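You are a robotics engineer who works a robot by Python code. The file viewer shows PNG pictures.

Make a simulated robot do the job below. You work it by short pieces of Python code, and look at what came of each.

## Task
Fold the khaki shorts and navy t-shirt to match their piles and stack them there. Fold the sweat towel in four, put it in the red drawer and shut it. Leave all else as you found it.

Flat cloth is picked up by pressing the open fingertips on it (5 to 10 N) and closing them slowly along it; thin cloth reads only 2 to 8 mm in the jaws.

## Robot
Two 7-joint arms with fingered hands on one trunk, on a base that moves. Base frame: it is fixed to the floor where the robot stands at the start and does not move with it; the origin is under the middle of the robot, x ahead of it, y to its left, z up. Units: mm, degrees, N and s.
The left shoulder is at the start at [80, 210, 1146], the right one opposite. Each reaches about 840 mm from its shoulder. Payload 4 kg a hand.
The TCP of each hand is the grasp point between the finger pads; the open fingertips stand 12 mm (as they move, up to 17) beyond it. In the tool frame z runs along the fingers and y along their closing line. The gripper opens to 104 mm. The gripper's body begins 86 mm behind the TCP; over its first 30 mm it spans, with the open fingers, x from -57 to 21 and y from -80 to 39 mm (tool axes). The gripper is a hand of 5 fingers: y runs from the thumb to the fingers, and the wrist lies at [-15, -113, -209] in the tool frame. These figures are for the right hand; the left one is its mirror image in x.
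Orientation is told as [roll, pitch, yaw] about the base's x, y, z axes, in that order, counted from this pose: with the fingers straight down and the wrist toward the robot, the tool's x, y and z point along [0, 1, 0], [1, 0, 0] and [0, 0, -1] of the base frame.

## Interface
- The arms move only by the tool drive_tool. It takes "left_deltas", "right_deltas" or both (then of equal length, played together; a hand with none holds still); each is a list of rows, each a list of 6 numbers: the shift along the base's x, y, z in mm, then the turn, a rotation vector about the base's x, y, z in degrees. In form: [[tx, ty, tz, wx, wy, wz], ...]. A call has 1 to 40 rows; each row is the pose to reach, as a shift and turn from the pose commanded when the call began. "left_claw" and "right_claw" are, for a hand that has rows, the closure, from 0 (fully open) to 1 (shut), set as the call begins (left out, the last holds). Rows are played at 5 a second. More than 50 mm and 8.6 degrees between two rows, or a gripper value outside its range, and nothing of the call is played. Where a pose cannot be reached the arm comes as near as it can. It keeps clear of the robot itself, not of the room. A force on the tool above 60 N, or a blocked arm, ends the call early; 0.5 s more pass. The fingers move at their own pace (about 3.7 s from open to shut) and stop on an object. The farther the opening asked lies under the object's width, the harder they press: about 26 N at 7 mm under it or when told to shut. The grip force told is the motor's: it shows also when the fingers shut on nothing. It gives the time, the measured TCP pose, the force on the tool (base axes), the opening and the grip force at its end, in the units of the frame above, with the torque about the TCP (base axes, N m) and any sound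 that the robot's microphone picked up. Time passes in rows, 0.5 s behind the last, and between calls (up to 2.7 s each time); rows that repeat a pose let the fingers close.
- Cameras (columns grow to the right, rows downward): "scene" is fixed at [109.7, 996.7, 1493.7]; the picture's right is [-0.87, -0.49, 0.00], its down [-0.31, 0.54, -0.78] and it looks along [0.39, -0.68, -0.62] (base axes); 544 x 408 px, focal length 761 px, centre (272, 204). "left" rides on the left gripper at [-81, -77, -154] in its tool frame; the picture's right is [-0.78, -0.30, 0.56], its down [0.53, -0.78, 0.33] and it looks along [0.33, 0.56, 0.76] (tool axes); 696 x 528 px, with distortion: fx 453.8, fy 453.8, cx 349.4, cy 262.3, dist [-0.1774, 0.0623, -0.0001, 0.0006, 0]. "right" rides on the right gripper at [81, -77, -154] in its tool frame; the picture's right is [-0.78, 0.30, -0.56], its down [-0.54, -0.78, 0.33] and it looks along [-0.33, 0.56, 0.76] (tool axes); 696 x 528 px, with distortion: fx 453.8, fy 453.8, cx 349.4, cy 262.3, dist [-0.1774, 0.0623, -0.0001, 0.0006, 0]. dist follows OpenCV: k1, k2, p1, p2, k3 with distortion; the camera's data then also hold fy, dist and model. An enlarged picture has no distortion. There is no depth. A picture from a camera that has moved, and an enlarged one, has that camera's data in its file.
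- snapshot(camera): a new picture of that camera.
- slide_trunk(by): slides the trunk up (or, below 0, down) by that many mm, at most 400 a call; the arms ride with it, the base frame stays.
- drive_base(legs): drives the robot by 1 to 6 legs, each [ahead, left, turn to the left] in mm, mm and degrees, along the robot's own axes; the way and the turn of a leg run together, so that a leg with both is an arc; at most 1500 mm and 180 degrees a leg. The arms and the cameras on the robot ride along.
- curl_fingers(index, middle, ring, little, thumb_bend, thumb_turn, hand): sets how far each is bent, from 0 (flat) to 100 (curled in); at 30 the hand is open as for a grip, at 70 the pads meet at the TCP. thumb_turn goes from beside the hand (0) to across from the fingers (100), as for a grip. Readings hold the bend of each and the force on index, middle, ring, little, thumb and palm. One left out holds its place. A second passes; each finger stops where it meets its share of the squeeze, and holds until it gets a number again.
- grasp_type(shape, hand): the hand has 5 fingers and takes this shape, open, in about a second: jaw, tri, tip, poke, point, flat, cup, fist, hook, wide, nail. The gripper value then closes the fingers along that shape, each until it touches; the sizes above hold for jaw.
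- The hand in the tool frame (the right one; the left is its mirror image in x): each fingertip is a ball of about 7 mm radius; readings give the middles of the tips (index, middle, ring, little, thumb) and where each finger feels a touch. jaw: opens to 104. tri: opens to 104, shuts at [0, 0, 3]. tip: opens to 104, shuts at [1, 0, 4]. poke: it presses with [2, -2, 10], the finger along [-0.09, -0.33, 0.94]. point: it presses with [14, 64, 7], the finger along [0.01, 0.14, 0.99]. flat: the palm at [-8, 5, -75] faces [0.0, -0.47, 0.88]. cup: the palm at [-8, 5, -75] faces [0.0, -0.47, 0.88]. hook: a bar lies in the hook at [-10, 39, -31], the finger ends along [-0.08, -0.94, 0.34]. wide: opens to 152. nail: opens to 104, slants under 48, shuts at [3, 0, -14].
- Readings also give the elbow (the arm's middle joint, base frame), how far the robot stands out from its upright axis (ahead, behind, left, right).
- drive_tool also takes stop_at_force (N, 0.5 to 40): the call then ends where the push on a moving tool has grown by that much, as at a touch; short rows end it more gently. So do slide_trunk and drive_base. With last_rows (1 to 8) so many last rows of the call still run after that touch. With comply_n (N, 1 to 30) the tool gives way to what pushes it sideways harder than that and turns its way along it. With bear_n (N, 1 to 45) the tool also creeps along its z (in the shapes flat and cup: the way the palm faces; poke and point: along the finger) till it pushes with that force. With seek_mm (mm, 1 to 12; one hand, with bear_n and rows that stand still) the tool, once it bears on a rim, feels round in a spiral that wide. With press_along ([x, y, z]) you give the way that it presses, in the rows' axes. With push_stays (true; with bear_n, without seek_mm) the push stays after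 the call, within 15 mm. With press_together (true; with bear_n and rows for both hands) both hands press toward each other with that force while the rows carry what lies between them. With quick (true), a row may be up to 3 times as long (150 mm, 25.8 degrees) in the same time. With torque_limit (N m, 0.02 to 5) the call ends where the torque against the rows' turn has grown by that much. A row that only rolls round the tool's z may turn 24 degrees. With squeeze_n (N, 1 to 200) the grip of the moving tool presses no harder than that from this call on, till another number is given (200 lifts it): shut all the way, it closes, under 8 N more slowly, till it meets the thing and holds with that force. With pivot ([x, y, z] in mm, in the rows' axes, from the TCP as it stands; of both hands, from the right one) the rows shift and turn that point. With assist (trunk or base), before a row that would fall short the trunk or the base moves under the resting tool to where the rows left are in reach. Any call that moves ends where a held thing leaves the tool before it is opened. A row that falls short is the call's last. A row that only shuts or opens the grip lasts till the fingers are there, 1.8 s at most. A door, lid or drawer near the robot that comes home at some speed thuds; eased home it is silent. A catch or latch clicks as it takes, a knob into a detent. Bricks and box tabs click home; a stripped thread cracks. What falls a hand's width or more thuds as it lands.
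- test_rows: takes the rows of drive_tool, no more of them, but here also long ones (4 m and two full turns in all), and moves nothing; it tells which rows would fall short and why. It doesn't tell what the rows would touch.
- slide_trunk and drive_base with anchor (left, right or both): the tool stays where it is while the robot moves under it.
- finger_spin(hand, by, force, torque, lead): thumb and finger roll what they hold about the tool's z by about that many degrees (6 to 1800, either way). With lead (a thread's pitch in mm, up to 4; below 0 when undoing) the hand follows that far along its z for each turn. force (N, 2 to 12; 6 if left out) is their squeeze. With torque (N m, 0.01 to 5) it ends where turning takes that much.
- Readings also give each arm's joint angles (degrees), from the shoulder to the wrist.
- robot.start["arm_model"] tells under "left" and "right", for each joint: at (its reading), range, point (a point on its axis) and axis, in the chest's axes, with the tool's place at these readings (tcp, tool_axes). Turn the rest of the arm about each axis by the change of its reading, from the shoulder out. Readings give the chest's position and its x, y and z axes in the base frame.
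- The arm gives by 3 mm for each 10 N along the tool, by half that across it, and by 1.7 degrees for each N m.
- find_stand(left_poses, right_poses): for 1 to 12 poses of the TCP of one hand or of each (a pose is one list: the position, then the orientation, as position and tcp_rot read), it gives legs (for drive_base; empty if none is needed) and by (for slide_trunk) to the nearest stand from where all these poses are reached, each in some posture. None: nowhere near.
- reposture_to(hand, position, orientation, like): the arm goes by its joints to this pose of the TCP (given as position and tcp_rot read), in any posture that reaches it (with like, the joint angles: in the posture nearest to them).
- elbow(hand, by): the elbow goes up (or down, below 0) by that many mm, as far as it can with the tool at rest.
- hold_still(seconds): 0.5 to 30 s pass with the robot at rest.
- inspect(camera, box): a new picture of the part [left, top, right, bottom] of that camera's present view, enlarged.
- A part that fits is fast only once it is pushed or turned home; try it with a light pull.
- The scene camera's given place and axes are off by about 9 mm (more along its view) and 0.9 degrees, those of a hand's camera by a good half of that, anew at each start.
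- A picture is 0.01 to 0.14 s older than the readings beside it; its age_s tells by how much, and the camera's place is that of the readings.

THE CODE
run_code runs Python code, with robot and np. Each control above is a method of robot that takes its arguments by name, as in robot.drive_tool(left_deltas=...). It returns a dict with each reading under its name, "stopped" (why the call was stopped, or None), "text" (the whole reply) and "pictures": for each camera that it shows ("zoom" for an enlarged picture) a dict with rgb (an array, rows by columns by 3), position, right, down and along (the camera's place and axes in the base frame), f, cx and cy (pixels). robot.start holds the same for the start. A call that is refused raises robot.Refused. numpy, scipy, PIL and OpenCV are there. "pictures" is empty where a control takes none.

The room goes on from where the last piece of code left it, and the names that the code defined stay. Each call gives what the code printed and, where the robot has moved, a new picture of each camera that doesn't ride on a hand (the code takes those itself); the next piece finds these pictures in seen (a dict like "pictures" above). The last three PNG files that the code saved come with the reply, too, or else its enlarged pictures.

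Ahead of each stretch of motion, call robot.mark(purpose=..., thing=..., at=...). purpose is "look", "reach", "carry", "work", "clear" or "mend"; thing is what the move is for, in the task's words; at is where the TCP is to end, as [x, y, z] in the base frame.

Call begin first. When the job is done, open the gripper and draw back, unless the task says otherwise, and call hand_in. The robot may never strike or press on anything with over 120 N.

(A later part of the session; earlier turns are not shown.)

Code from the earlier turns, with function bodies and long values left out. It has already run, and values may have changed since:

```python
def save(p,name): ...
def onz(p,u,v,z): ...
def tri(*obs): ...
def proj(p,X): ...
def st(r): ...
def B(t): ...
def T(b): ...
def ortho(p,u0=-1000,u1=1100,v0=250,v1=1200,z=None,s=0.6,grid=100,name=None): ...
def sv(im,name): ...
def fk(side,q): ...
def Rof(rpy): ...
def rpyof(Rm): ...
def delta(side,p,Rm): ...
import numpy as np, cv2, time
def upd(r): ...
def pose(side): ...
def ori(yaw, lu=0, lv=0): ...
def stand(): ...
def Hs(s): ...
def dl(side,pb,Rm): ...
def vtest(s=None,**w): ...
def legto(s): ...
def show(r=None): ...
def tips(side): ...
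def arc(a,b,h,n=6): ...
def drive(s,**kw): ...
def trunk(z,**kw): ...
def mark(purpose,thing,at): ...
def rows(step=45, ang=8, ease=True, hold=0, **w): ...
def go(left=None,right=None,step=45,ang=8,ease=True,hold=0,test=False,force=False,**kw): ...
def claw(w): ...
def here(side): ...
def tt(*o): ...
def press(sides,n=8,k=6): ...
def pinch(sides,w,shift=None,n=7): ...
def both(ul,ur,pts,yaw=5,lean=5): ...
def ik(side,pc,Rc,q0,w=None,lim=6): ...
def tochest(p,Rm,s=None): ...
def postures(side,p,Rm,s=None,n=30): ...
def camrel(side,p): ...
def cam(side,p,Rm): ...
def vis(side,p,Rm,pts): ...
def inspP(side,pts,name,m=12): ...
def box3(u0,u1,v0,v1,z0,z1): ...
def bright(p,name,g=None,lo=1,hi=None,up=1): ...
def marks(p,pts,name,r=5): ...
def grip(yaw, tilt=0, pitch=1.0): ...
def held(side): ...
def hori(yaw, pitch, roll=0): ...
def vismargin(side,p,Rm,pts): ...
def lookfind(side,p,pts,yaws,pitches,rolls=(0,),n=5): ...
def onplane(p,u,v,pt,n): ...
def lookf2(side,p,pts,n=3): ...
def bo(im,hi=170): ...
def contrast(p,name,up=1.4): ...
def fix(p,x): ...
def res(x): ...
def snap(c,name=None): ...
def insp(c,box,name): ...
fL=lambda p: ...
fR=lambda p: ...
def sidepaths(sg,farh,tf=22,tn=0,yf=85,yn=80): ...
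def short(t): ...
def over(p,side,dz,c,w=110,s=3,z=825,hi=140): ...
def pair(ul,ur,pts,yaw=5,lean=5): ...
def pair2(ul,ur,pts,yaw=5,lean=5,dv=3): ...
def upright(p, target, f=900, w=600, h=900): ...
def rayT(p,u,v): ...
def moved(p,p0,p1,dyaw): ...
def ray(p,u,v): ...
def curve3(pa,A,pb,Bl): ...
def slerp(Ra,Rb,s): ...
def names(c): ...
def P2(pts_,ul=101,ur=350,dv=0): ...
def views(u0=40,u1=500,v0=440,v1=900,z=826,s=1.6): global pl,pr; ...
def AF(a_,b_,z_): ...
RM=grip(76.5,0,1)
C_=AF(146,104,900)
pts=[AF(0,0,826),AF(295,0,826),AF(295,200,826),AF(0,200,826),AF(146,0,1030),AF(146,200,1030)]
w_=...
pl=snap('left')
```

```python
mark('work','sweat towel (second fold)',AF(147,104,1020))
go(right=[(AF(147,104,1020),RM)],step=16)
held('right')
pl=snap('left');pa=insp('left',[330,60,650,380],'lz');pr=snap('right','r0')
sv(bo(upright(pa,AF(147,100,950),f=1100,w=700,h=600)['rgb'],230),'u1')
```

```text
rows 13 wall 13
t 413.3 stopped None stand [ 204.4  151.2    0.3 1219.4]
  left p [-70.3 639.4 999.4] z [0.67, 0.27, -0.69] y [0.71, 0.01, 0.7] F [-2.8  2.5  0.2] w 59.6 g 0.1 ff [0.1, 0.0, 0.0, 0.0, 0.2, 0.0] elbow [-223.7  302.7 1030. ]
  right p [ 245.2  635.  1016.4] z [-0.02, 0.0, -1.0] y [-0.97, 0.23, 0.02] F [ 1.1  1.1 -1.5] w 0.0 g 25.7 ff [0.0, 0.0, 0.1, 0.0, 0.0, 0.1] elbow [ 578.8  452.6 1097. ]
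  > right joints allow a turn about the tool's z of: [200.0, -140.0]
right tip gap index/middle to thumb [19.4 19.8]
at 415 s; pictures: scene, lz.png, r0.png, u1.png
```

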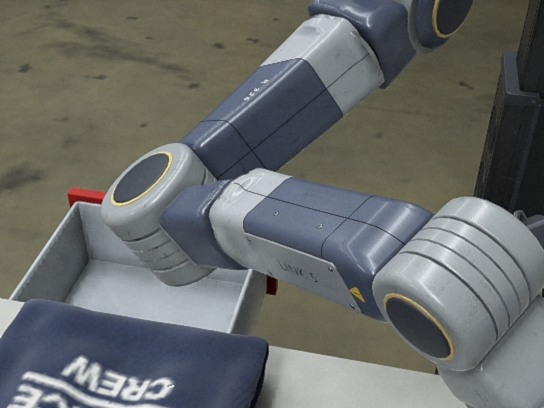

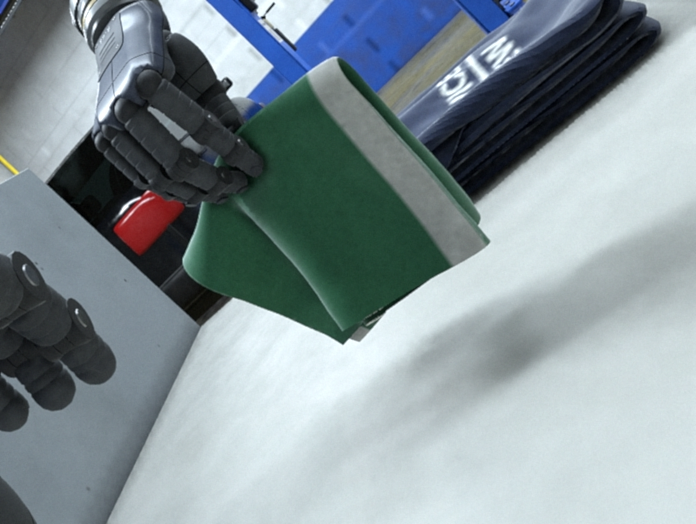

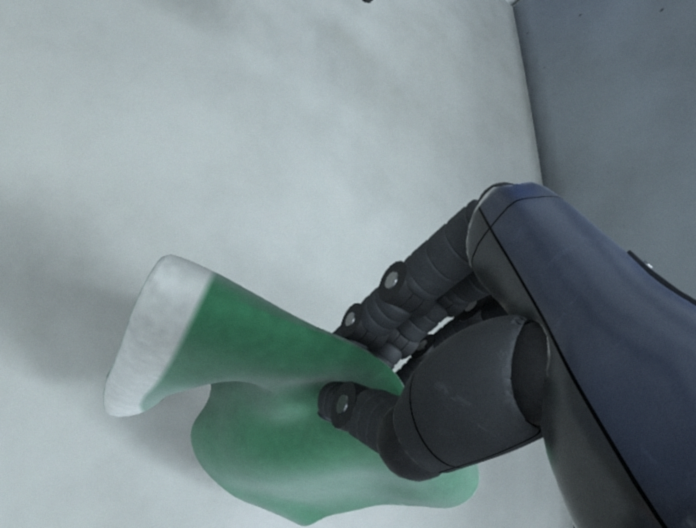

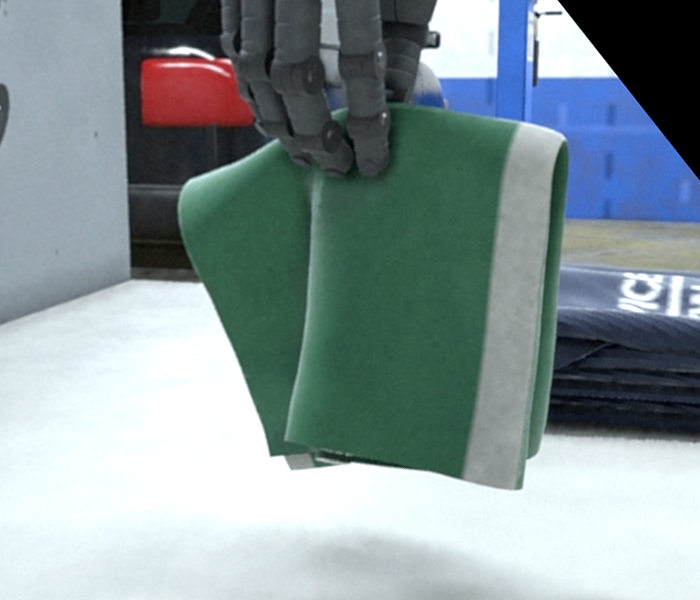

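```python
pHold=pa;pHoldR=pr
for psi in (10,25,40):
  for PRr in ([330,640,1050],[300,720,1050],[380,700,1050]):
    a=np.radians(psi);hh=np.array([np.cos(a),np.sin(a),0])
    G=np.array(PRr)-62*hh+[0,0,-45]
    Rl=grip(psi,-84,0);Rr=grip(psi,0,1)
    t=vtest(left=[(G-130*hh+[0,0,10],Rl),(G,Rl)],right=[(PRr,Rr)]*2)
    print(psi,PRr,G.round(),short(t))
# stands for the drawer
for S_ in ((520,-200,0,1219),(560,-150,0,1219),(420,60,-30,1219),(480,-60,-15,1219),(600,-200,0,1150)):
    t=vtest(S_,left=[([830,215,1050],hori(-90,10)),([830,215,850],hori(-90,15)),([750,215,760],hori(-90,22)),([680,215,690],hori(-90,25))])
    print(S_,t[:160])
```

```text
10 [330, 640, 1050] [ 269.  629. 1005.] OK
10 [300, 720, 1050] [ 239.  709. 1005.] OK
10 [380, 700, 1050] [ 319.  689. 1005.] OK
25 [330, 640, 1050] [ 274.  614. 1005.] OK
25 [300, 720, 1050] [ 244.  694. 1005.] OK
25 [380, 700, 1050] [ 324.  674. 1005.] OK
40 [330, 640, 1050] [ 283.  600. 1005.] lrow 1, 2 (row 1: the arm would meet the robot'
40 [300, 720, 1050] [ 253.  680. 1005.] OK
40 [380, 700, 1050] [ 333.  660. 1005.] lrow 1, 2 (row 1: the arm would meet the robot'
(520, -200, 0, 1219) left hand would fall short: row 1, 2, 3, 4 (row 1: the arm would meet the other arm; short by 129.0 mm and 8.0 degrees; another posture of the arm reaches the l
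(560, -150, 0, 1219) left hand would fall short: row 1 (row 1: the arm would meet the other arm; short by 58.0 mm and 4.0 degrees; another posture of the arm reaches the last pose; 
(420, 60, -30, 1219) left hand would fall short: row 1 (row 1: the arm would meet the other arm; short by 55.0 mm and 5.0 degrees; another posture of the arm reaches the last pose; 
(480, -60, -15, 1219) left hand would fall short: row 1 (row 1: the arm would meet the other arm; short by 52.0 mm and 3.0 degrees; another posture of the arm reaches the last pose; 
(600, -200, 0, 1150) left hand would fall short: row 1, 2, 3, 4 (row 1: the arm would meet the other arm; short by 153.0 mm and 11.0 degrees; another posture of the arm reaches the
at 415 s; pictures: scene
```

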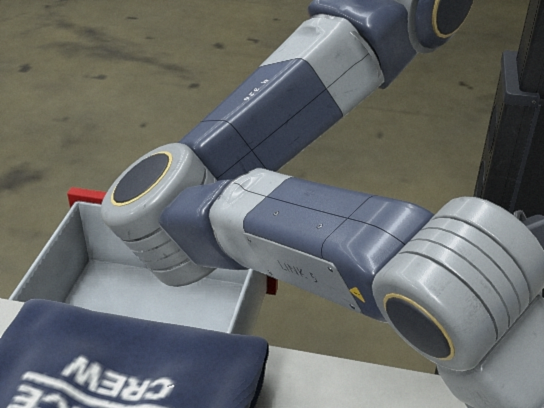

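```python
psi=15;PRr=np.array([300,680,1050.]);a=np.radians(psi);hh=np.array([np.cos(a),np.sin(a),0]);yy=np.array([-np.sin(a),np.cos(a),0])
G=PRr-62*hh+[0,0,-45];Rl=grip(psi,-86,0);Rr=grip(psi,0,1)
w_=dict(left=[(G-110*hh+[0,0,5],Rl)],right=[(PRr,Rr)])
print(vtest(**w_))
mark('reach','sweat towel (folded side)',G.tolist())
go(**w_,step=25,ang=8,left_claw=claw(84))
held('right')
pl=snap('left','l0');pr=snap('right','r0')
```

```text
every row is in reach
rows 15 wall 20
t 418.6 stopped None stand [ 204.4  151.2    0.3 1218.7]
  left p [ 133.4  635.5 1010. ] z [0.96, 0.25, -0.06] y [-0.26, 0.97, 0.0] F [-4.  2.  0.] w 85.1 g 0.1 ff [0.0, 0.0, 0.0, 0.0, 0.1, 0.1] elbow [-163.   198.8  966. ]
  right p [ 300.9  680.5 1049.3] z [-0.0, 0.01, -1.0] y [-0.26, 0.97, 0.01] F [-0.9 -0.9 -0.3] w 0.0 g 25.8 ff [0.0, 0.1, 0.0, 0.0, 0.0, 0.1] elbow [ 591.1  458.2 1126. ]
  > left joints allow a turn about the tool's z of: [0.0, 0.0]
  > right joints allow a turn about the tool's z of: [150.0, -140.0]
right tip gap index/middle to thumb [18.3 20. ]
at 419 s; pictures: scene, l0.png, r0.png
```

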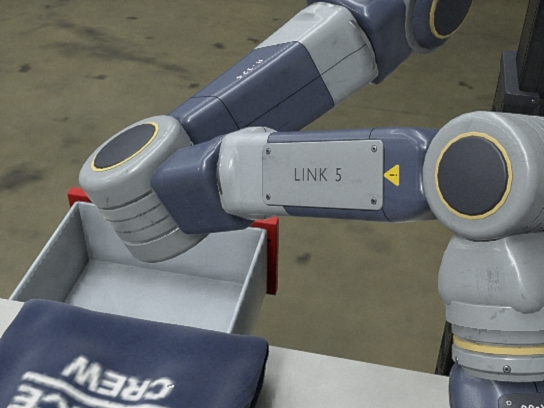

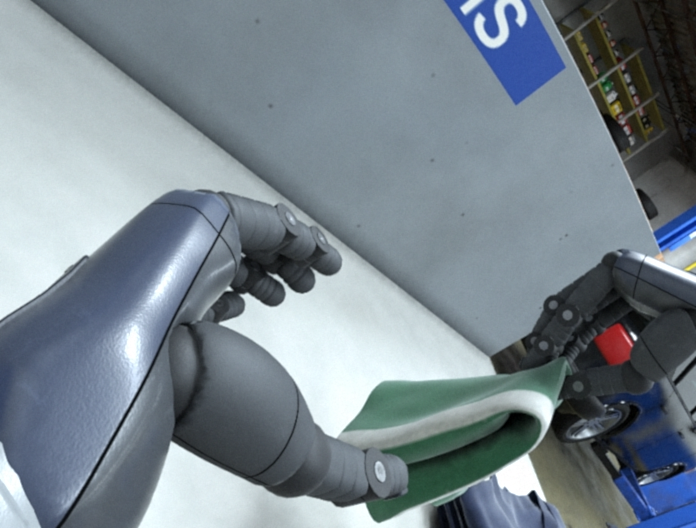

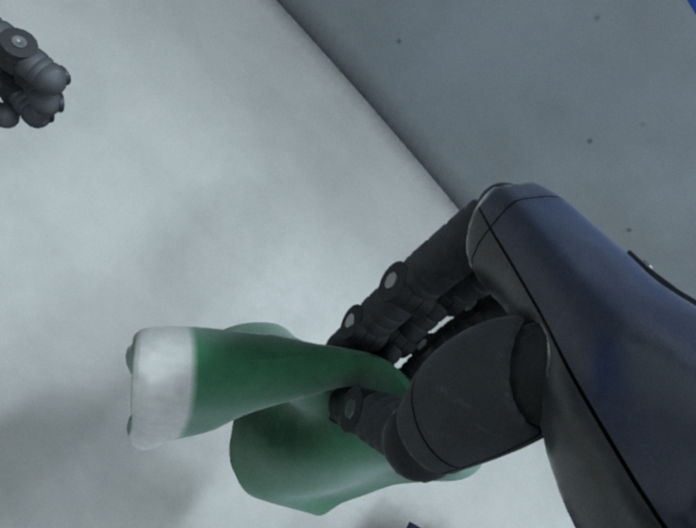

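```python
pa=insp('left',[330,330,600,528],'lz');pb=insp('right',[90,280,390,520],'rz')
U2=upright(pa,[215,680,1000],f=1100,w=600,h=700);sv(bo(U2['rgb'],230),'u2')
print(T(np.array(pa['position'])),T(np.array(pb['position'])))
```

```text
[   7.9  523.5 1102.8] [ 239.   584.6 1200.1]
at 419 s; pictures: lz.png, rz.png, u2.png
```

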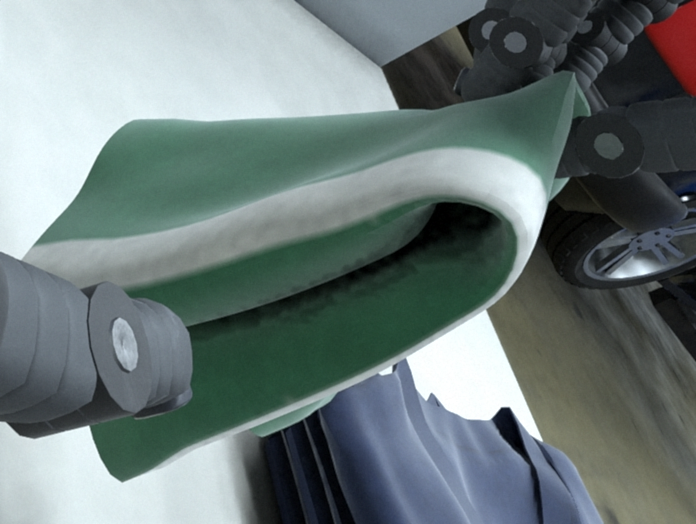

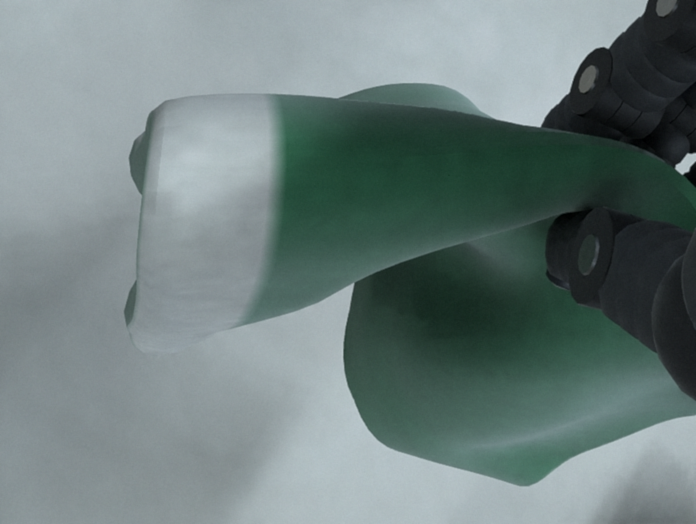

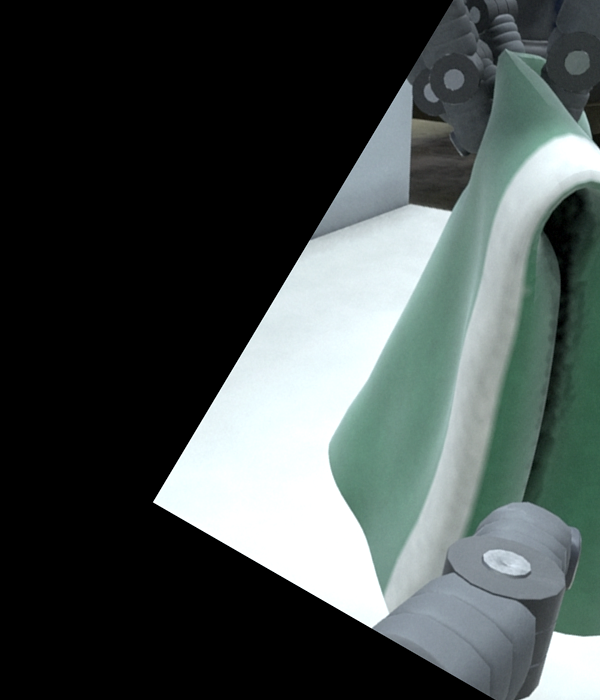

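```python
Lb=[(50,243),(150,235),(250,205),(350,170),(430,150),(480,148),(520,165),(545,190),(546,215)]
def rel(X): d_=np.array(X)-PRr;return np.round([-d_@hh,d_@yy,d_[2]])
for a_,r_ in zip([(275,95),(280,150),(277,220),(265,285)],curve3(pb,[(275,95),(280,150),(277,220),(265,285)],pa,Lb)): print(a_,r_,rel(r_[0]))
print('near leg bottom',tt((pa,122,481),(pb,128,315)),rel(tt((pa,122,481),(pb,128,315))[0]))
for z_ in (1040,1020,1000,960,925):
    print(z_,[rel(T(onz(pb,u_,v_,z_))).tolist() for u_,v_ in [(160,100),(132,160),(127,315),(140,350)]])
for al in (85,95):
    print(al,[rel(onplane(pa,u_,v_,PRr-al*hh,hh)).tolist() for u_,v_ in [(500,165),(250,205),(250,265),(100,240),(330,385),(430,340),(160,468)]])
```

```text
(275, 95) (array([ 247.1,  644.3, 1035.5]), [0.6, 0.6]) [ 60. -21. -15.]
(280, 150) (array([264.5, 672. , 931.1]), [0.0, 0.0]) [  36.    1. -119.]
(277, 220) (array([ 260.5,  624.6, 1051. ]), [0.0, 0.0]) [ 52. -43.   1.]
(265, 285) (array([ 264.7,  621. , 1049.6]), [4.6, 4.6]) [ 49. -48.  -0.]
near leg bottom (array([267.5, 613.7, 915.5]), [3.5, 3.5]) [  49.  -56. -134.]
1040 [[77.0, -32.0, -10.0], [76.0, -42.0, -10.0], [64.0, -63.0, -10.0], [60.0, -66.0, -10.0]]
1020 [[76.0, -26.0, -30.0], [75.0, -38.0, -30.0], [62.0, -61.0, -30.0], [57.0, -65.0, -30.0]]
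1000 [[76.0, -21.0, -50.0], [74.0, -34.0, -50.0], [59.0, -59.0, -50.0], [54.0, -64.0, -50.0]]
960 [[74.0, -10.0, -90.0], [72.0, -25.0, -90.0], [54.0, -56.0, -90.0], [48.0, -61.0, -90.0]]
925 [[72.0, 0.0, -125.0], [70.0, -18.0, -125.0], [50.0, -53.0, -125.0], [43.0, -59.0, -125.0]]
85 [[85.0, -35.0, 4.0], [85.0, -20.0, -52.0], [85.0, -31.0, -58.0], [85.0, -10.0, -95.0], [85.0, -60.0, -51.0], [85.0, -60.0, -26.0], [85.0, -62.0, -99.0]]
95 [[95.0, -37.0, 6.0], [95.0, -22.0, -48.0], [95.0, -33.0, -53.0], [95.0, -13.0, -88.0], [95.0, -61.0, -47.0], [95.0, -60.0, -23.0], [95.0, -62.0, -92.0]]
at 419 s; pictures: none, as the robot has not moved
```

```python
Rr=grip(-13,0,1)
w_=dict(left=[(PRr-130*hh-6*yy+[0,0,-48],Rl)],right=[(PRr,Rr)])
print(vtest(**w_))
go(**w_,step=12,ang=5)
held('right')
pl=snap('left','l0');pr=snap('right','r0')
print([rel(x).tolist() for x in tips('left')])
```

```text
every row is in reach
rows 7 wall 9
t 420.7 stopped None stand [ 204.4  151.2    0.3 1219.1]
  left p [ 176.2  640.2 1001.9] z [0.96, 0.25, -0.07] y [-0.26, 0.97, -0.0] F [-5.2  1.5 -1. ] w 85.1 g 0.0 ff [0.1, 0.1, 0.1, 0.0, 0.0, 0.0] elbow [-140.2  214.8  952. ]
  right p [ 299.6  679.5 1050.5] z [0.0, 0.02, -1.0] y [0.23, 0.97, 0.02] F [ 0.1 -0.1 -0.5] w 0.0 g 26.2 ff [0.0, 0.0, 0.0, 0.0, 0.1, 0.1] elbow [ 552.7  486.  1137. ]
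  > left joints allow a turn about the tool's z of: [0.0, -160.0]
  > right joints allow a turn about the tool's z of: [130.0, -170.0]
right tip gap index/middle to thumb [18.5 21. ]
[[126.0, 42.0, -42.0], [127.0, 42.0, -60.0], [131.0, 44.0, -76.0], [147.0, 40.0, -89.0], [127.0, -57.0, -48.0]]
at 421 s; pictures: scene, l0.png, r0.png
```

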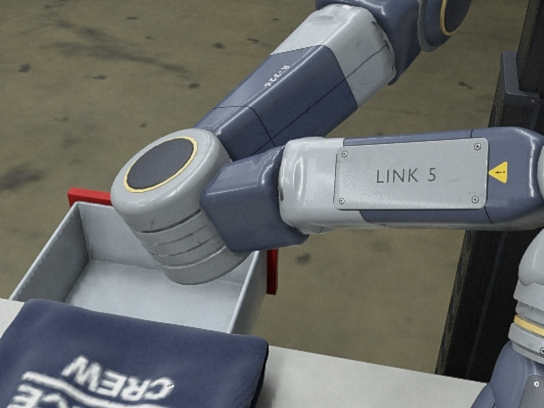

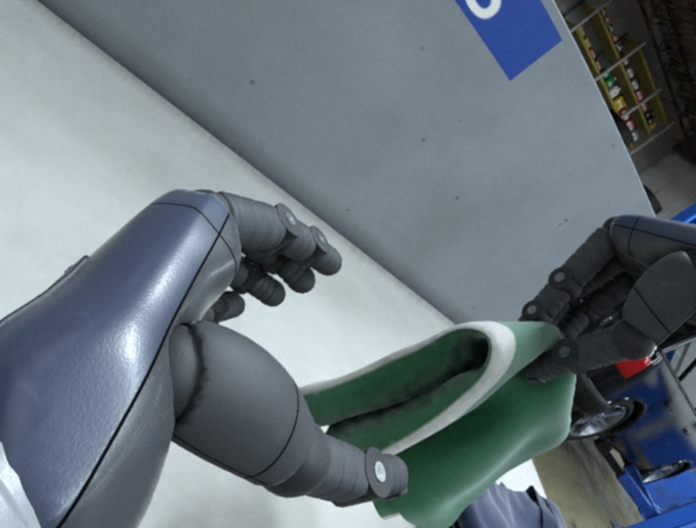

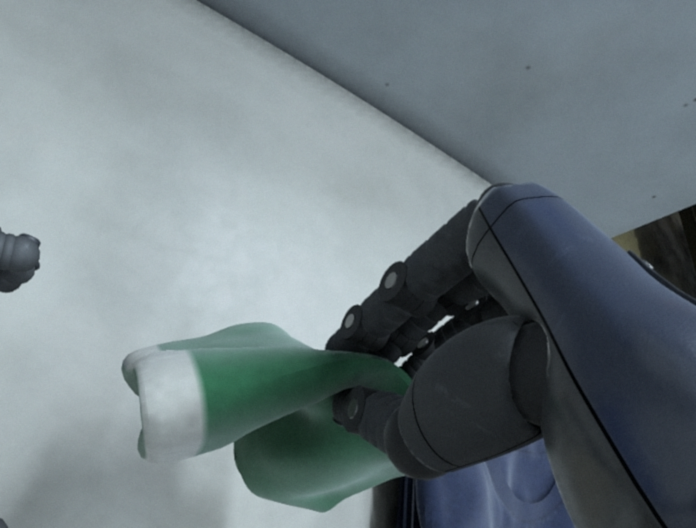

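```python
pa=insp('left',[280,290,600,528],'lz');pb=insp('right',[90,290,390,520],'rz')
pl=snap('left');pr=snap('right')
for z_ in (1050,1030,1000,960,925):
    print(z_,[rel(T(onz(pr,u_,v_,z_))).tolist() for u_,v_ in [(140,358),(122,370),(138,440),(148,460)]])
for al in (70,80,90):
    print(al,[rel(onplane(pl,u_,v_,PRr-al*hh,hh)).tolist() for u_,v_ in [(495,325),(420,345),(360,368),(305,388),(480,390),(440,420),(390,448)]])
sv(np.hstack([pa['rgb'],pb['rgb']]),'lr')
```

```text
1050 [[85.0, -4.0, 0.0], [90.0, -8.0, 0.0], [85.0, -29.0, 0.0], [82.0, -35.0, 0.0]]
1030 [[81.0, -1.0, -20.0], [87.0, -5.0, -20.0], [82.0, -29.0, -20.0], [78.0, -36.0, -20.0]]
1000 [[76.0, 5.0, -50.0], [83.0, -1.0, -50.0], [76.0, -29.0, -50.0], [73.0, -37.0, -50.0]]
960 [[69.0, 12.0, -90.0], [78.0, 5.0, -90.0], [70.0, -29.0, -90.0], [65.0, -38.0, -90.0]]
925 [[63.0, 18.0, -125.0], [73.0, 10.0, -125.0], [64.0, -28.0, -125.0], [58.0, -39.0, -125.0]]
70 [[70.0, -9.0, -0.0], [70.0, 3.0, -40.0], [70.0, 10.0, -79.0], [70.0, 18.0, -121.0], [70.0, -32.0, -21.0], [70.0, -36.0, -46.0], [70.0, -37.0, -79.0]]
80 [[80.0, -12.0, 2.0], [80.0, -1.0, -36.0], [80.0, 6.0, -73.0], [80.0, 13.0, -113.0], [80.0, -35.0, -18.0], [80.0, -38.0, -42.0], [80.0, -39.0, -73.0]]
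90 [[90.0, -16.0, 4.0], [90.0, -5.0, -32.0], [90.0, 1.0, -68.0], [90.0, 8.0, -105.0], [90.0, -37.0, -15.0], [90.0, -40.0, -38.0], [90.0, -42.0, -67.0]]
at 422 s; pictures: left.png, right.png, lr.png
```

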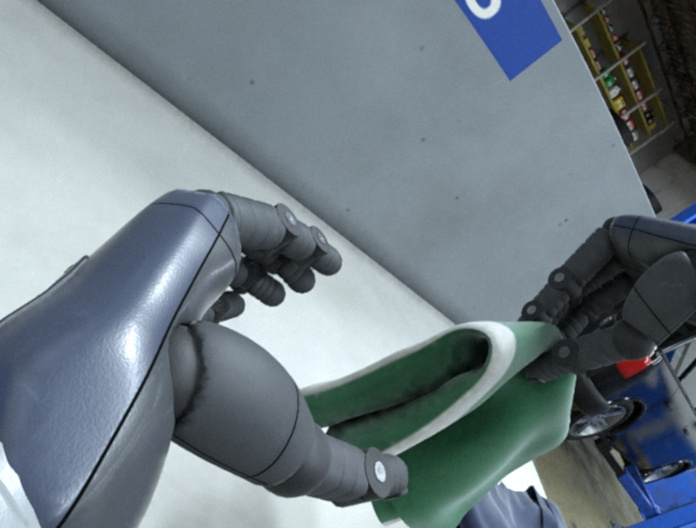

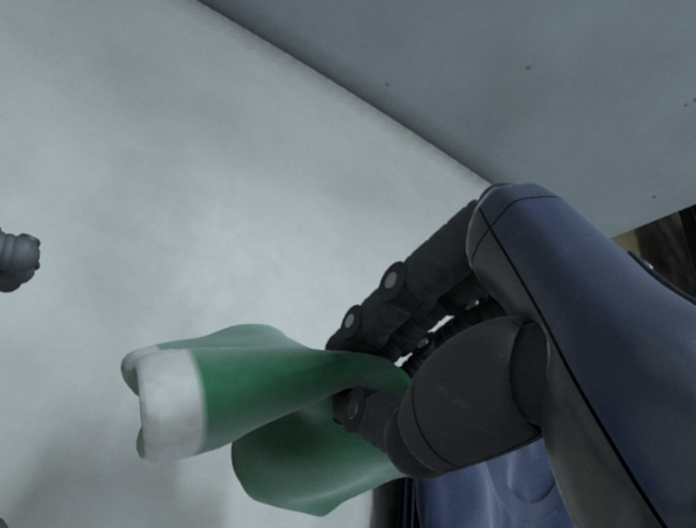

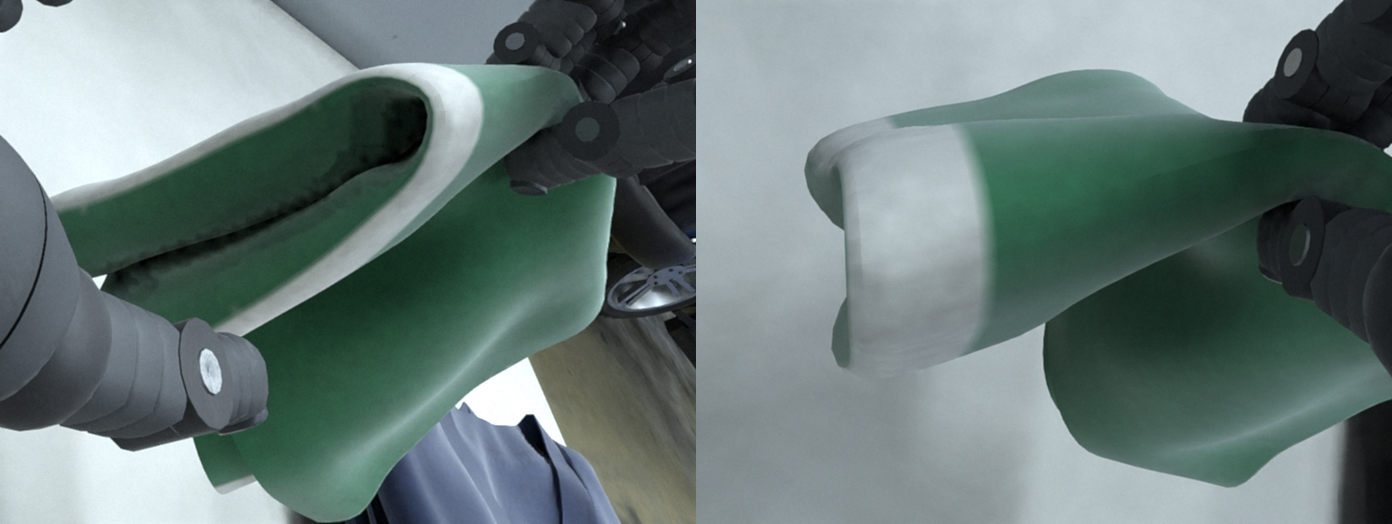

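```python
G=PRr-47*hh-12*yy+[0,0,-58]
w_=dict(left=[(PRr-95*hh-14*yy+[0,0,-56],Rl),(G,Rl)])
print(vtest(**w_))
mark('reach','sweat towel (folded side)',G.tolist())
go(**w_,step=14,left_claw=claw(66))
pl=snap('left','l0')
print([rel(x).tolist() for x in tips('left')])
r=robot.drive_tool(left_deltas=[[0]*6]*12,left_claw=1);show(r)
held('left');held('right')
pl2=snap('left','l1');pr=snap('right','r0')
```

```text
every row is in reach
rows 8 wall 8
t 423.8 stopped None stand [ 204.4  151.2    0.3 1219.4]
  left p [257.7 656.8 992.1] z [0.96, 0.26, -0.07] y [-0.26, 0.97, -0.0] F [-3.6  1.8 -1.5] w 66.7 g 0.0 ff [0.0, 0.1, 0.1, 0.0, 0.0, 0.0] elbow [-33.8 223.3 921. ]
  right p [ 299.9  679.4 1050.3] z [0.0, 0.02, -1.0] y [0.23, 0.97, 0.02] F [-0.3 -0.4 -0.1] w 0.0 g 25.9 ff [0.0, 0.0, 0.0, 0.0, 0.1, 0.1] elbow [ 552.7  486.  1137. ]
  > left joints allow a turn about the tool's z of: [0.0, -160.0]
[[42.0, 29.0, -53.0], [43.0, 29.0, -70.0], [50.0, 30.0, -85.0], [62.0, 31.0, -101.0], [43.0, -53.0, -59.0]]
t 429.0 stopped None stand [ 204.4  151.2    0.3 1219.4]
  left p [257.8 656.7 992.2] z [0.96, 0.26, -0.07] y [-0.26, 0.97, -0.0] F [-3.7  1.9 -1.4] w 0.0 g 26.2 ff [0.0, 0.0, 0.0, 0.1, 0.1, 0.0] elbow [-33.8 223.3 921. ]
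  right p [ 300.   679.4 1050.2] z [0.0, 0.02, -1.0] y [0.22, 0.97, 0.02] F [-0.5 -0.5 -0.4] w 0.0 g 25.8 ff [0.0, 0.1, 0.1, 0.0, 0.0, 0.0] elbow [ 552.7  486.  1137. ]
  > left joints allow a turn about the tool's z of: [0.0, -160.0]
left tip gap index/middle to thumb [19.5 20.2]
right tip gap index/middle to thumb [18.5 21. ]
at 429 s; pictures: scene, l0.png, l1.png, r0.png
```

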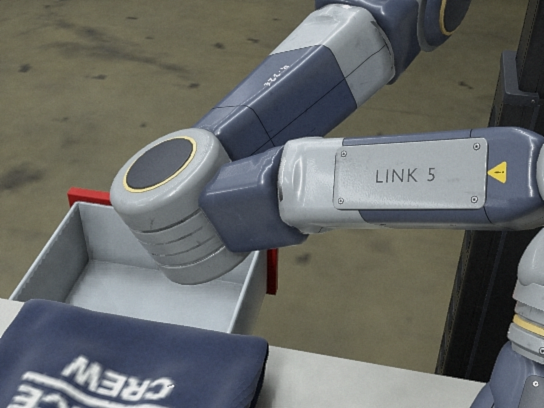

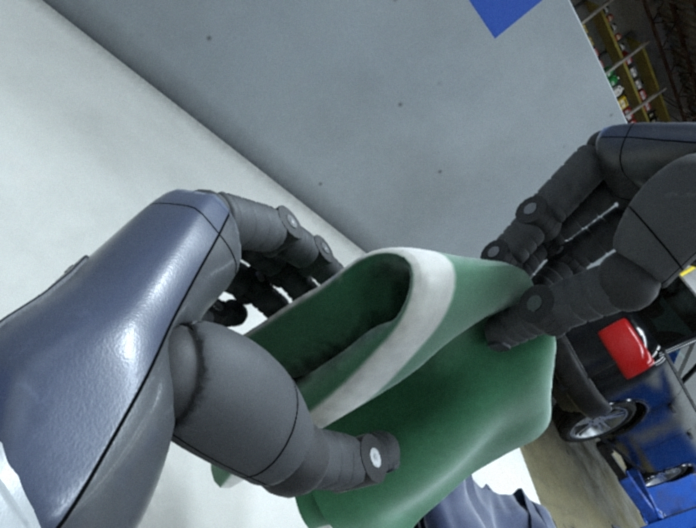

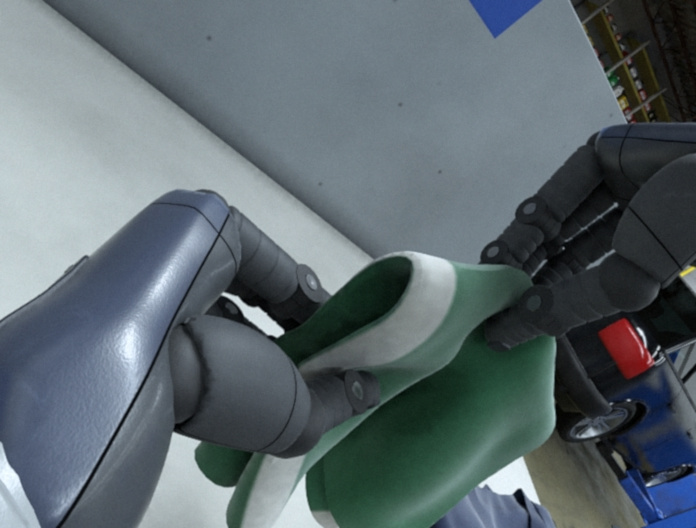

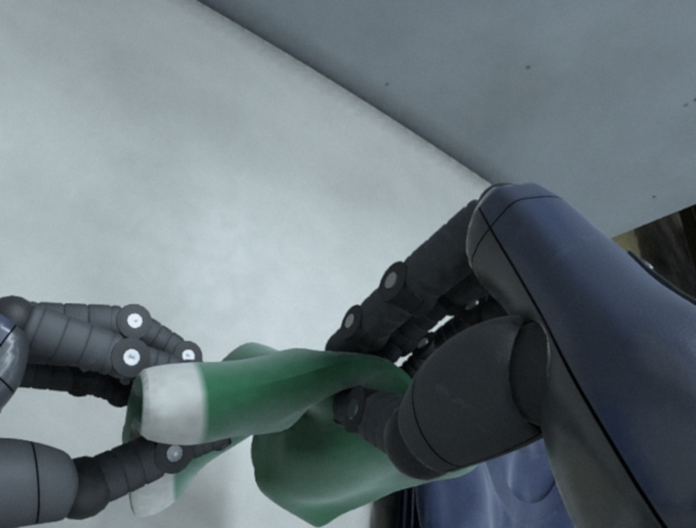

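```python
PLh=np.array([230,630,1060.]);RLh=hori(-10,5)
pts=[PLh+d_ for d_ in ([0,0,30],[80,0,0],[-80,0,0],[80,0,-170],[-80,0,-170])]
for P in ([540,600,1040],[560,560,1050],[600,560,1050],[560,660,1050]):
    o=lookfind('right',P,pts,range(20,101,10),range(10,61,5),rolls=(-30,-15,0,15),n=3)
    print(P,[(round(a),b,c,d) for a,b,c,d in o],[short(vtest(right=[(P,hori(*k[1:]))]))[:12] for k in o])
```

```text
[540, 600, 1040] [(116, 80, 55, 15), (115, 70, 55, 0), (113, 80, 50, 15)] ['OK', 'OK', 'OK']
[560, 560, 1050] [(121, 70, 50, 15), (117, 70, 45, 15), (111, 70, 55, 15)] ['OK', 'OK', 'OK']
[600, 560, 1050] [(116, 70, 60, 0), (113, 70, 50, 15), (108, 70, 55, 0)] ['OK', 'OK', 'OK']
[560, 660, 1050] [(144, 90, 55, 15), (141, 90, 50, 15), (126, 80, 50, 0)] ['OK', 'OK', 'OK']
at 429 s; pictures: scene
```

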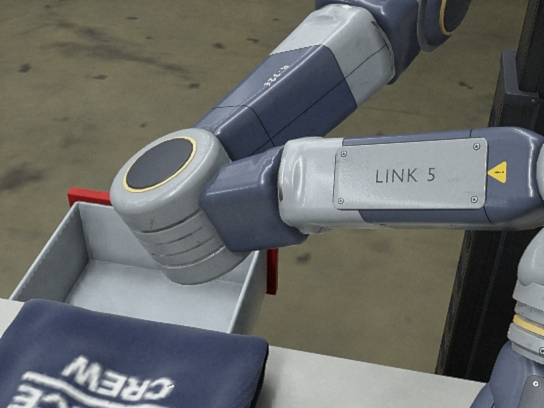

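```python
mark('clear','sweat towel',[560,580,1060])
Rw=hori(58,42,10)
print(vismargin('right',[560,580,1060],Rw,pts))
r=robot.drive_tool(right_deltas=[[0,0,0,0,0,0],[0,0,0,0,0,0],[0,0,2,0,0,0],[0,0,6,0,0,0]],right_claw=claw(50));show(r)
w_=dict(left=[(G+[-2,0,0],slerp(Rl,RLh,0.06)),(G+[-12,-8,20],slerp(Rl,RLh,0.4)),(PLh,RLh)],
        right=[([330,680,1105],grip(-8,0,3)),([450,640,1100],hori(20,20,4)),([560,580,1060],Rw)])
print(vtest(**w_))
mark('carry','sweat towel',PLh.tolist())
go(**w_,step=35,ang=8)
held('left')
pl=snap('left','l0');pr=snap('right','r0')
sv(bo(upright(insp('right',[60,100,400,440],'rz'),PLh+[0,0,-80],f=1200,w=600,h=700)['rgb'],230),'rz')
```

```text
62.975397214914324
t 431.0 stopped None stand [ 204.4  151.2    0.3 1219.4]
  left p [257.8 656.7 992.1] z [0.96, 0.26, -0.07] y [-0.26, 0.97, -0.0] F [-3.6  1.8 -1.4] w 0.0 g 25.4 ff [0.0, 0.1, 0.0, 0.0, 0.0, 0.0] elbow [-33.8 223.3 921. ]
  right p [ 299.9  679.8 1055.8] z [0.0, 0.02, -1.0] y [0.23, 0.97, 0.02] F [-0.8 -0.9 -0.1] w 49.9 g 0.1 ff [0.0, 0.0, 0.0, 0.1, 0.0, 0.0] elbow [ 552.   487.2 1139. ]
  > right joints allow a turn about the tool's z of: [120.0, -170.0]
every row is in reach
rows 13 wall 18
t 434.5 stopped None stand [ 204.4  151.2    0.3 1219.5]
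  left p [ 230.4  630.  1060.4] z [0.02, 0.08, -1.0] y [0.18, 0.98, 0.08] F [-1.3  1.7 -2.2] w 0.0 g 26.3 ff [0.0, 0.1, 0.0, 0.2, 0.1, 0.0] elbow [ -71.7  500.3 1113. ]
  right p [ 559.8  579.3 1060. ] z [-0.57, 0.35, -0.74] y [-0.53, 0.54, 0.66] F [-0.7 -1.6 -1.3] w 49.9 g 0.0 ff [0.0, 0.0, 0.1, 0.0, 0.1, 0.0] elbow [618.7 222.1 997. ]
  > left joints allow a turn about the tool's z of: [210.0, -120.0]
  > right joints allow a turn about the tool's z of: [220.0, -120.0]
left tip gap index/middle to thumb [19.7 19.5]
at 436 s; pictures: scene, l0.png, r0.png, rz.png
```

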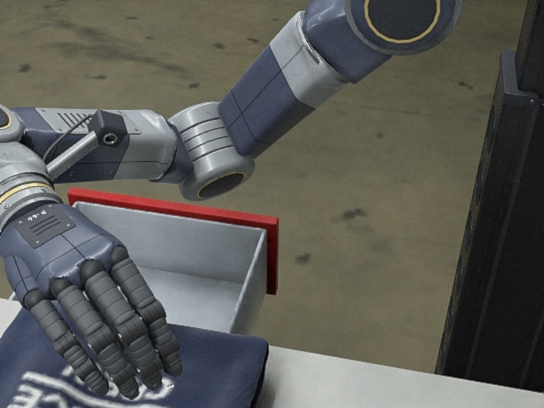

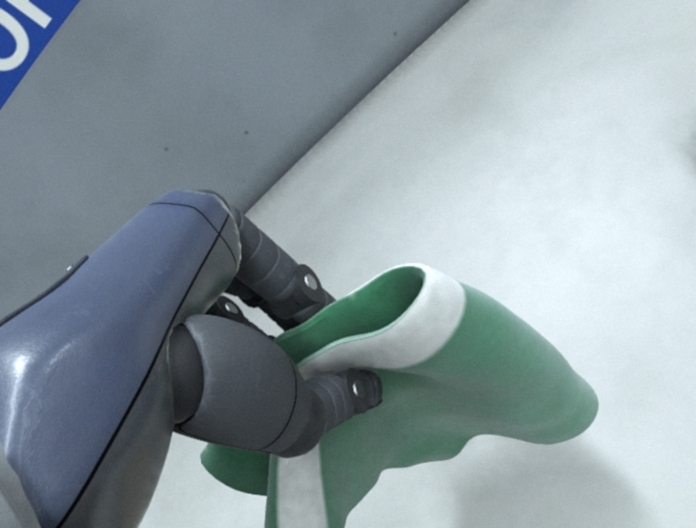

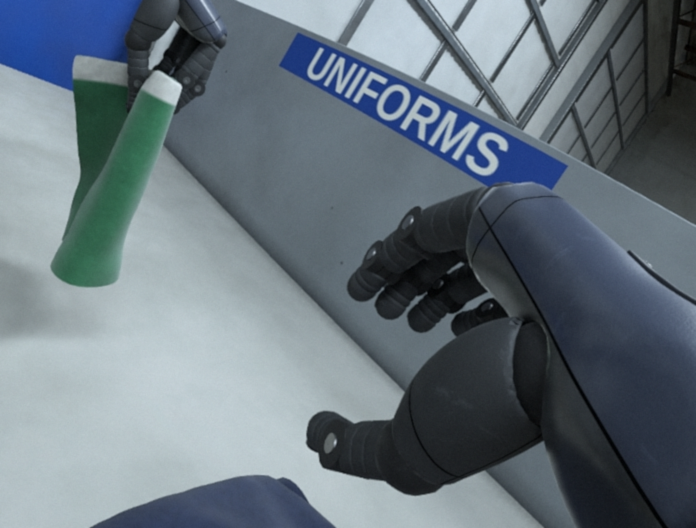

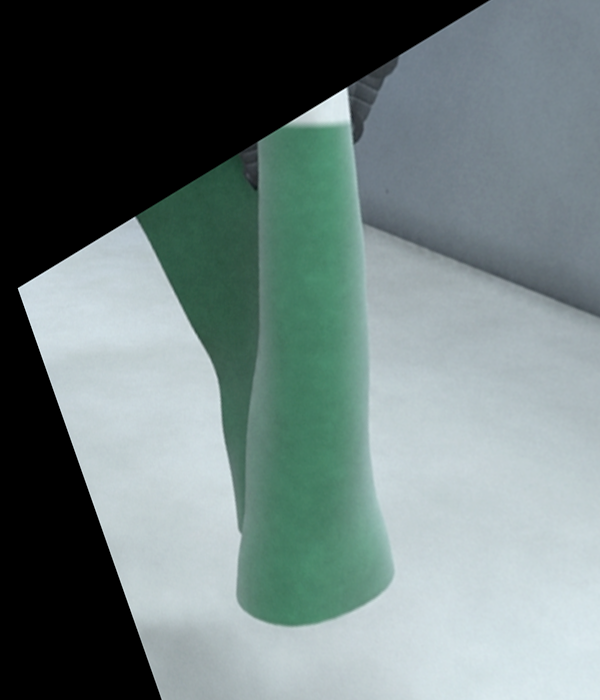

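```python
LAY=[([640,215,1000],hori(-90,-5)),([635,215,830],hori(-90,-15)),([720,215,765],hori(-90,-20)),([800,215,690],hori(-90,-18))]
inside=[[600,95,660],[885,95,660],[885,330,660],[600,330,660],[635,215,830]]
for P in ([960,80,950],[1000,120,950],[950,20,950],[1000,20,920]):
    o=[(round(vismargin('right',P,hori(y_,p_,r_),inside)),y_,p_,r_) for y_ in range(30,111,10) for p_ in range(-10,41,5) for r_ in (-15,0,15)]
    o.sort(reverse=True);print(P,o[:3])
for S_ in ((650,-280,0,1100),(650,-280,0,1219),(600,-250,0,1150),(560,-250,-15,1150),(500,-200,-25,1150),(620,-200,0,1219)):
    t1=vtest(S_,left=LAY,right=[([980,80,950],hori(70,10))]*4)
    t2=vtest(S_,right=[([900,-10,860],hori(30,20)),([760,-15,700],hori(5,25)),([760,140,700],hori(5,25)),([760,290,700],hori(5,25))],left=[([450,150,1000],hori(-40,15))]*4)
    print(S_,'\n  ',t1[:170],'\n  ',t2[:170])
```

```text
[960, 80, 950] [(33, 40, 30, -15), (30, 30, 15, -15), (27, 40, 15, 0)]
[1000, 120, 950] [(44, 40, 20, -15), (43, 40, 15, -15), (39, 50, 15, 0)]
[950, 20, 950] [(31, 30, 30, -15), (27, 30, 15, 0), (26, 40, 10, 15)]
[1000, 20, 920] [(37, 30, 25, -15), (36, 40, 40, -15), (33, 30, 30, -15)]
(650, -280, 0, 1100) 
   every row is in reach 
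   right hand would fall short: row 1, 2, 3 (row 1: joint 1, 6 at its end (1 is at the shoulder); short by 44.0 mm and 6.0 degrees; another posture of the arm reaches the la
(650, -280, 0, 1219) 
   left hand would fall short: row 4 (row 4: joint 4 at its end (1 is at the shoulder); short by 12.0 mm and 0.0 degrees; the last pose is in reach with the trunk moved by - 
   right hand would fall short: row 4 (row 4: joint 1 at its end (1 is at the shoulder); short by 8.0 mm and 0.0 degrees; another posture of the arm reaches the last pose; w
(600, -250, 0, 1150) 
   every row is in reach 
   right hand would fall short: row 1, 2, 3 (row 1: joint 1, 6 at its end (1 is at the shoulder); short by 78.0 mm and 10.0 degrees; another posture of the arm reaches the l
(560, -250, -15, 1150) 
   every row is in reach 
   right hand would fall short: row 4 (row 4: joint 1 at its end (1 is at the shoulder); short by 8.0 mm and 0.0 degrees; another posture of the arm reaches the last pose; w
(500, -200, -25, 1150) 
   every row is in reach 
   left hand would fall short: row 1, 2, 3, 4 (row 1: the arm would meet the robot's body; short by 103.0 mm and 4.0 degrees; the last pose is in reach with the trunk moved 
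(620, -200, 0, 1219) 
   every row is in reach 
   right hand would fall short: row 1, 2, 3 (row 1: joint 1, 6 at its end (1 is at the shoulder); short by 158.0 mm and 15.0 degrees; another posture of the arm reaches the
at 437 s; pictures: scene
```

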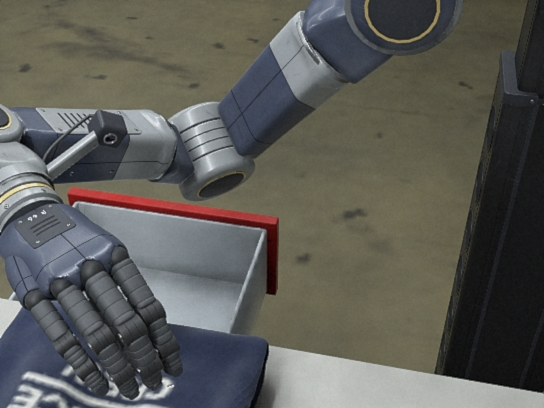

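```python
for S_ in ((560,-250,-15,1150),(520,-230,-22,1150),(540,-290,-15,1130),(600,-300,-5,1120)):
    t1=vtest(S_,left=LAY,right=[([980,80,950],hori(40,18,-15))]*4)
    print(S_,t1[:100])
    for y_,p_ in ((0,25),(0,40),(20,25),(-15,30)):
        t2=vtest(S_,right=[([980,80,950],hori(40,18,-15)),([860,-40,830],hori(y_+10,p_)),([760,-20,700],hori(y_,p_)),([760,140,700],hori(y_,p_)),([760,290,700],hori(y_,p_))],left=[([450,200,1050],hori(-40,10))]*5)
        print('    ',y_,p_,t2[:150])
```

```text
(560, -250, -15, 1150) every row is in reach
     0 25 every row is in reach
     0 40 every row is in reach
     20 25 right hand would fall short: row 2, 3, 4, 5 (row 2: joint 1, 6 at its end (1 is at the shoulder); short by 59.0 mm and 7.0 degrees; another posture of
     -15 30 every row is in reach
(520, -230, -22, 1150) every row is in reach
     0 25 right hand would fall short: row 5 (row 5: joint 1 at its end (1 is at the shoulder); short by 6.0 mm and 0.0 degrees; another posture of the arm reac
     0 40 every row is in reach
     20 25 right hand would fall short: row 2, 3, 4 (row 2: joint 1, 5 at its end (1 is at the shoulder); short by 5.0 mm and 1.0 degrees; another posture of the
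     -15 30 every row is in reach
(540, -290, -15, 1130) every row is in reach
     0 25 right hand would fall short: row 5 (row 5: joint 1 at its end (1 is at the shoulder); short by 45.0 mm and 0.0 degrees; another posture of the arm rea
     0 40 right hand would fall short: row 5 (row 5: joint 1 at its end (1 is at the shoulder); short by 25.0 mm and 0.0 degrees; another posture of the arm rea
     20 25 right hand would fall short: row 5 (row 5: joint 1 at its end (1 is at the shoulder); short by 100.0 mm and 0.0 degrees; another posture of the arm re
     -15 30 right hand would fall short: row 5 (row 5: joint 1 at its end (1 is at the shoulder); short by 19.0 mm and 0.0 degrees; another posture of the arm rea
(600, -300, -5, 1120) every row is in reach
     0 25 right hand would fall short: row 5 (row 5: joint 1 at its end (1 is at the shoulder); short by 21.0 mm and 0.0 degrees; another posture of the arm rea
     0 40 every row is in reach
     20 25 right hand would fall short: row 5 (row 5: joint 1 at its end (1 is at the shoulder); short by 61.0 mm and 0.0 degrees; another posture of the arm rea
     -15 30 right hand would fall short: row 3, 4, 5 (row 3: joint 1, 2 at its end (1 is at the shoulder); short by 114.0 mm and 7.0 degrees; another posture of t
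at 437 s; pictures: scene
```

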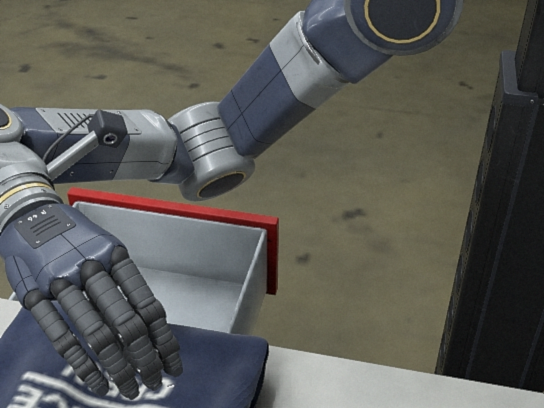

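```python
def leg(A_,B_):
    h_=np.radians(A_[2]);d_=np.array(B_[:2],float)-np.array(A_[:2],float)
    x_=np.array([d_@[-np.sin(h_),np.cos(h_)],d_@[-np.cos(h_),-np.sin(h_)]]);th_=np.radians(B_[2]-A_[2])
    if abs(th_)>1e-4: x_=np.linalg.solve(np.array([[np.sin(th_),-(1-np.cos(th_))],[1-np.cos(th_),np.sin(th_)]])/th_,x_)
    return [float(x_[0]),float(x_[1]),float(B_[2]-A_[2])]
legs_=[leg(stand(),(300,-140,-4)),leg((300,-140,-4),(560,-250,-15))];print(legs_)
mark('carry','sweat towel',[709,206,1060])
r=robot.drive_base(legs=legs_);upd(r);show(r)
held('left')
pl=snap('left','l0');pr=snap('right','r0')
```

```text
[[-288.03317913370824, -105.00756973135674, -4.300000000000004], [-65.67986196639772, -275.01165575356595, -11.0]]
t 440.9 stopped None stand [ 557.9 -252.8  -15.1 1219.5]
  left p [ 705.7  206.5 1060.2] z [0.04, 0.07, -1.0] y [0.43, 0.9, 0.08] F [-1.1  0.8 -1.2] w 0.0 g 26.6 ff [0.1, 0.0, 0.0, 0.1, 0.1, 0.1] elbow [ 379.8  161.8 1113. ]
  right p [1010.4   70.  1059.8] z [-0.45, 0.49, -0.74] y [-0.37, 0.66, 0.66] F [ 0.5 -1.8 -1.2] w 49.9 g 0.1 ff [0.1, 0.1, 0.1, 0.0, 0.0, 0.0] elbow [ 971.8 -289.9  997. ]
left tip gap index/middle to thumb [20.  19.8]
at 442 s; pictures: scene, l0.png, r0.png
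```

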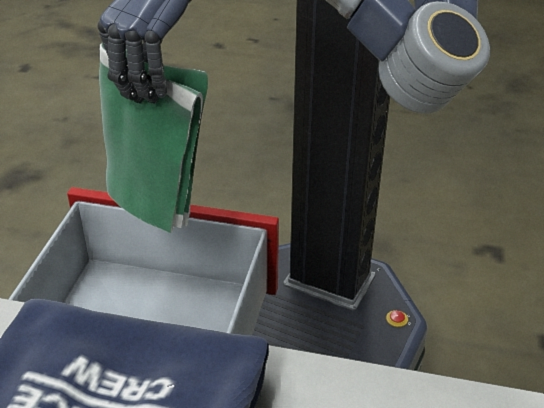

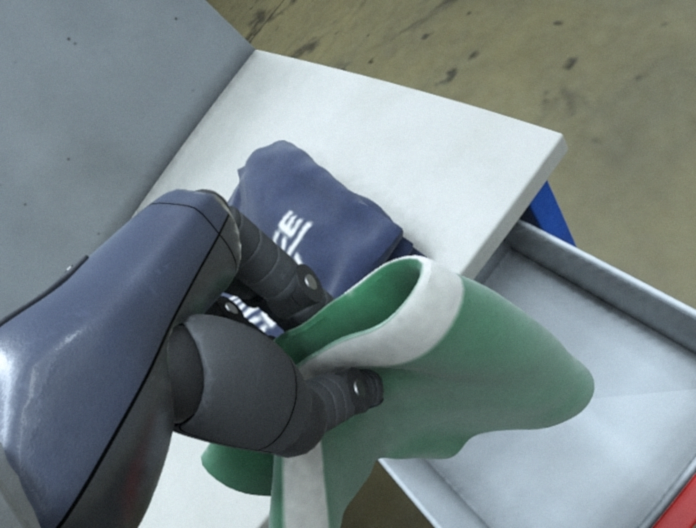

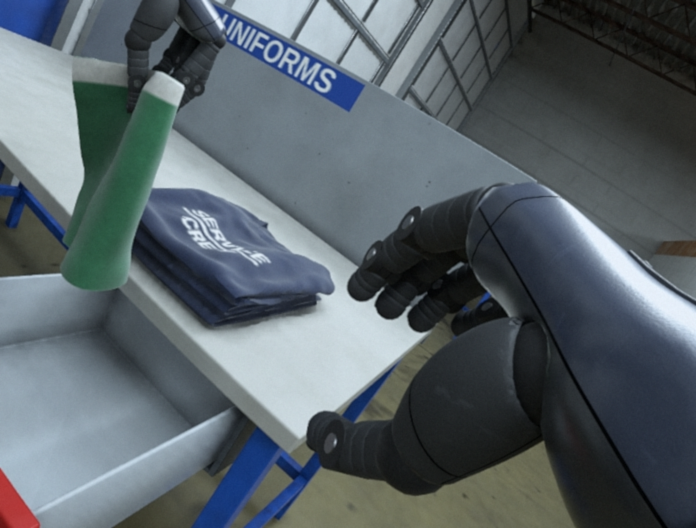

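```python
ps=snap('scene');pl=snap('left');pr=snap('right')
pa=insp('left',[360,190,696,528],'lz');pb=insp('right',[0,250,280,528],'rz');pc=insp('scene',[0,170,300,350],'sz')
```

```text
at 443 s; pictures: lz.png, rz.png, sz.png
```

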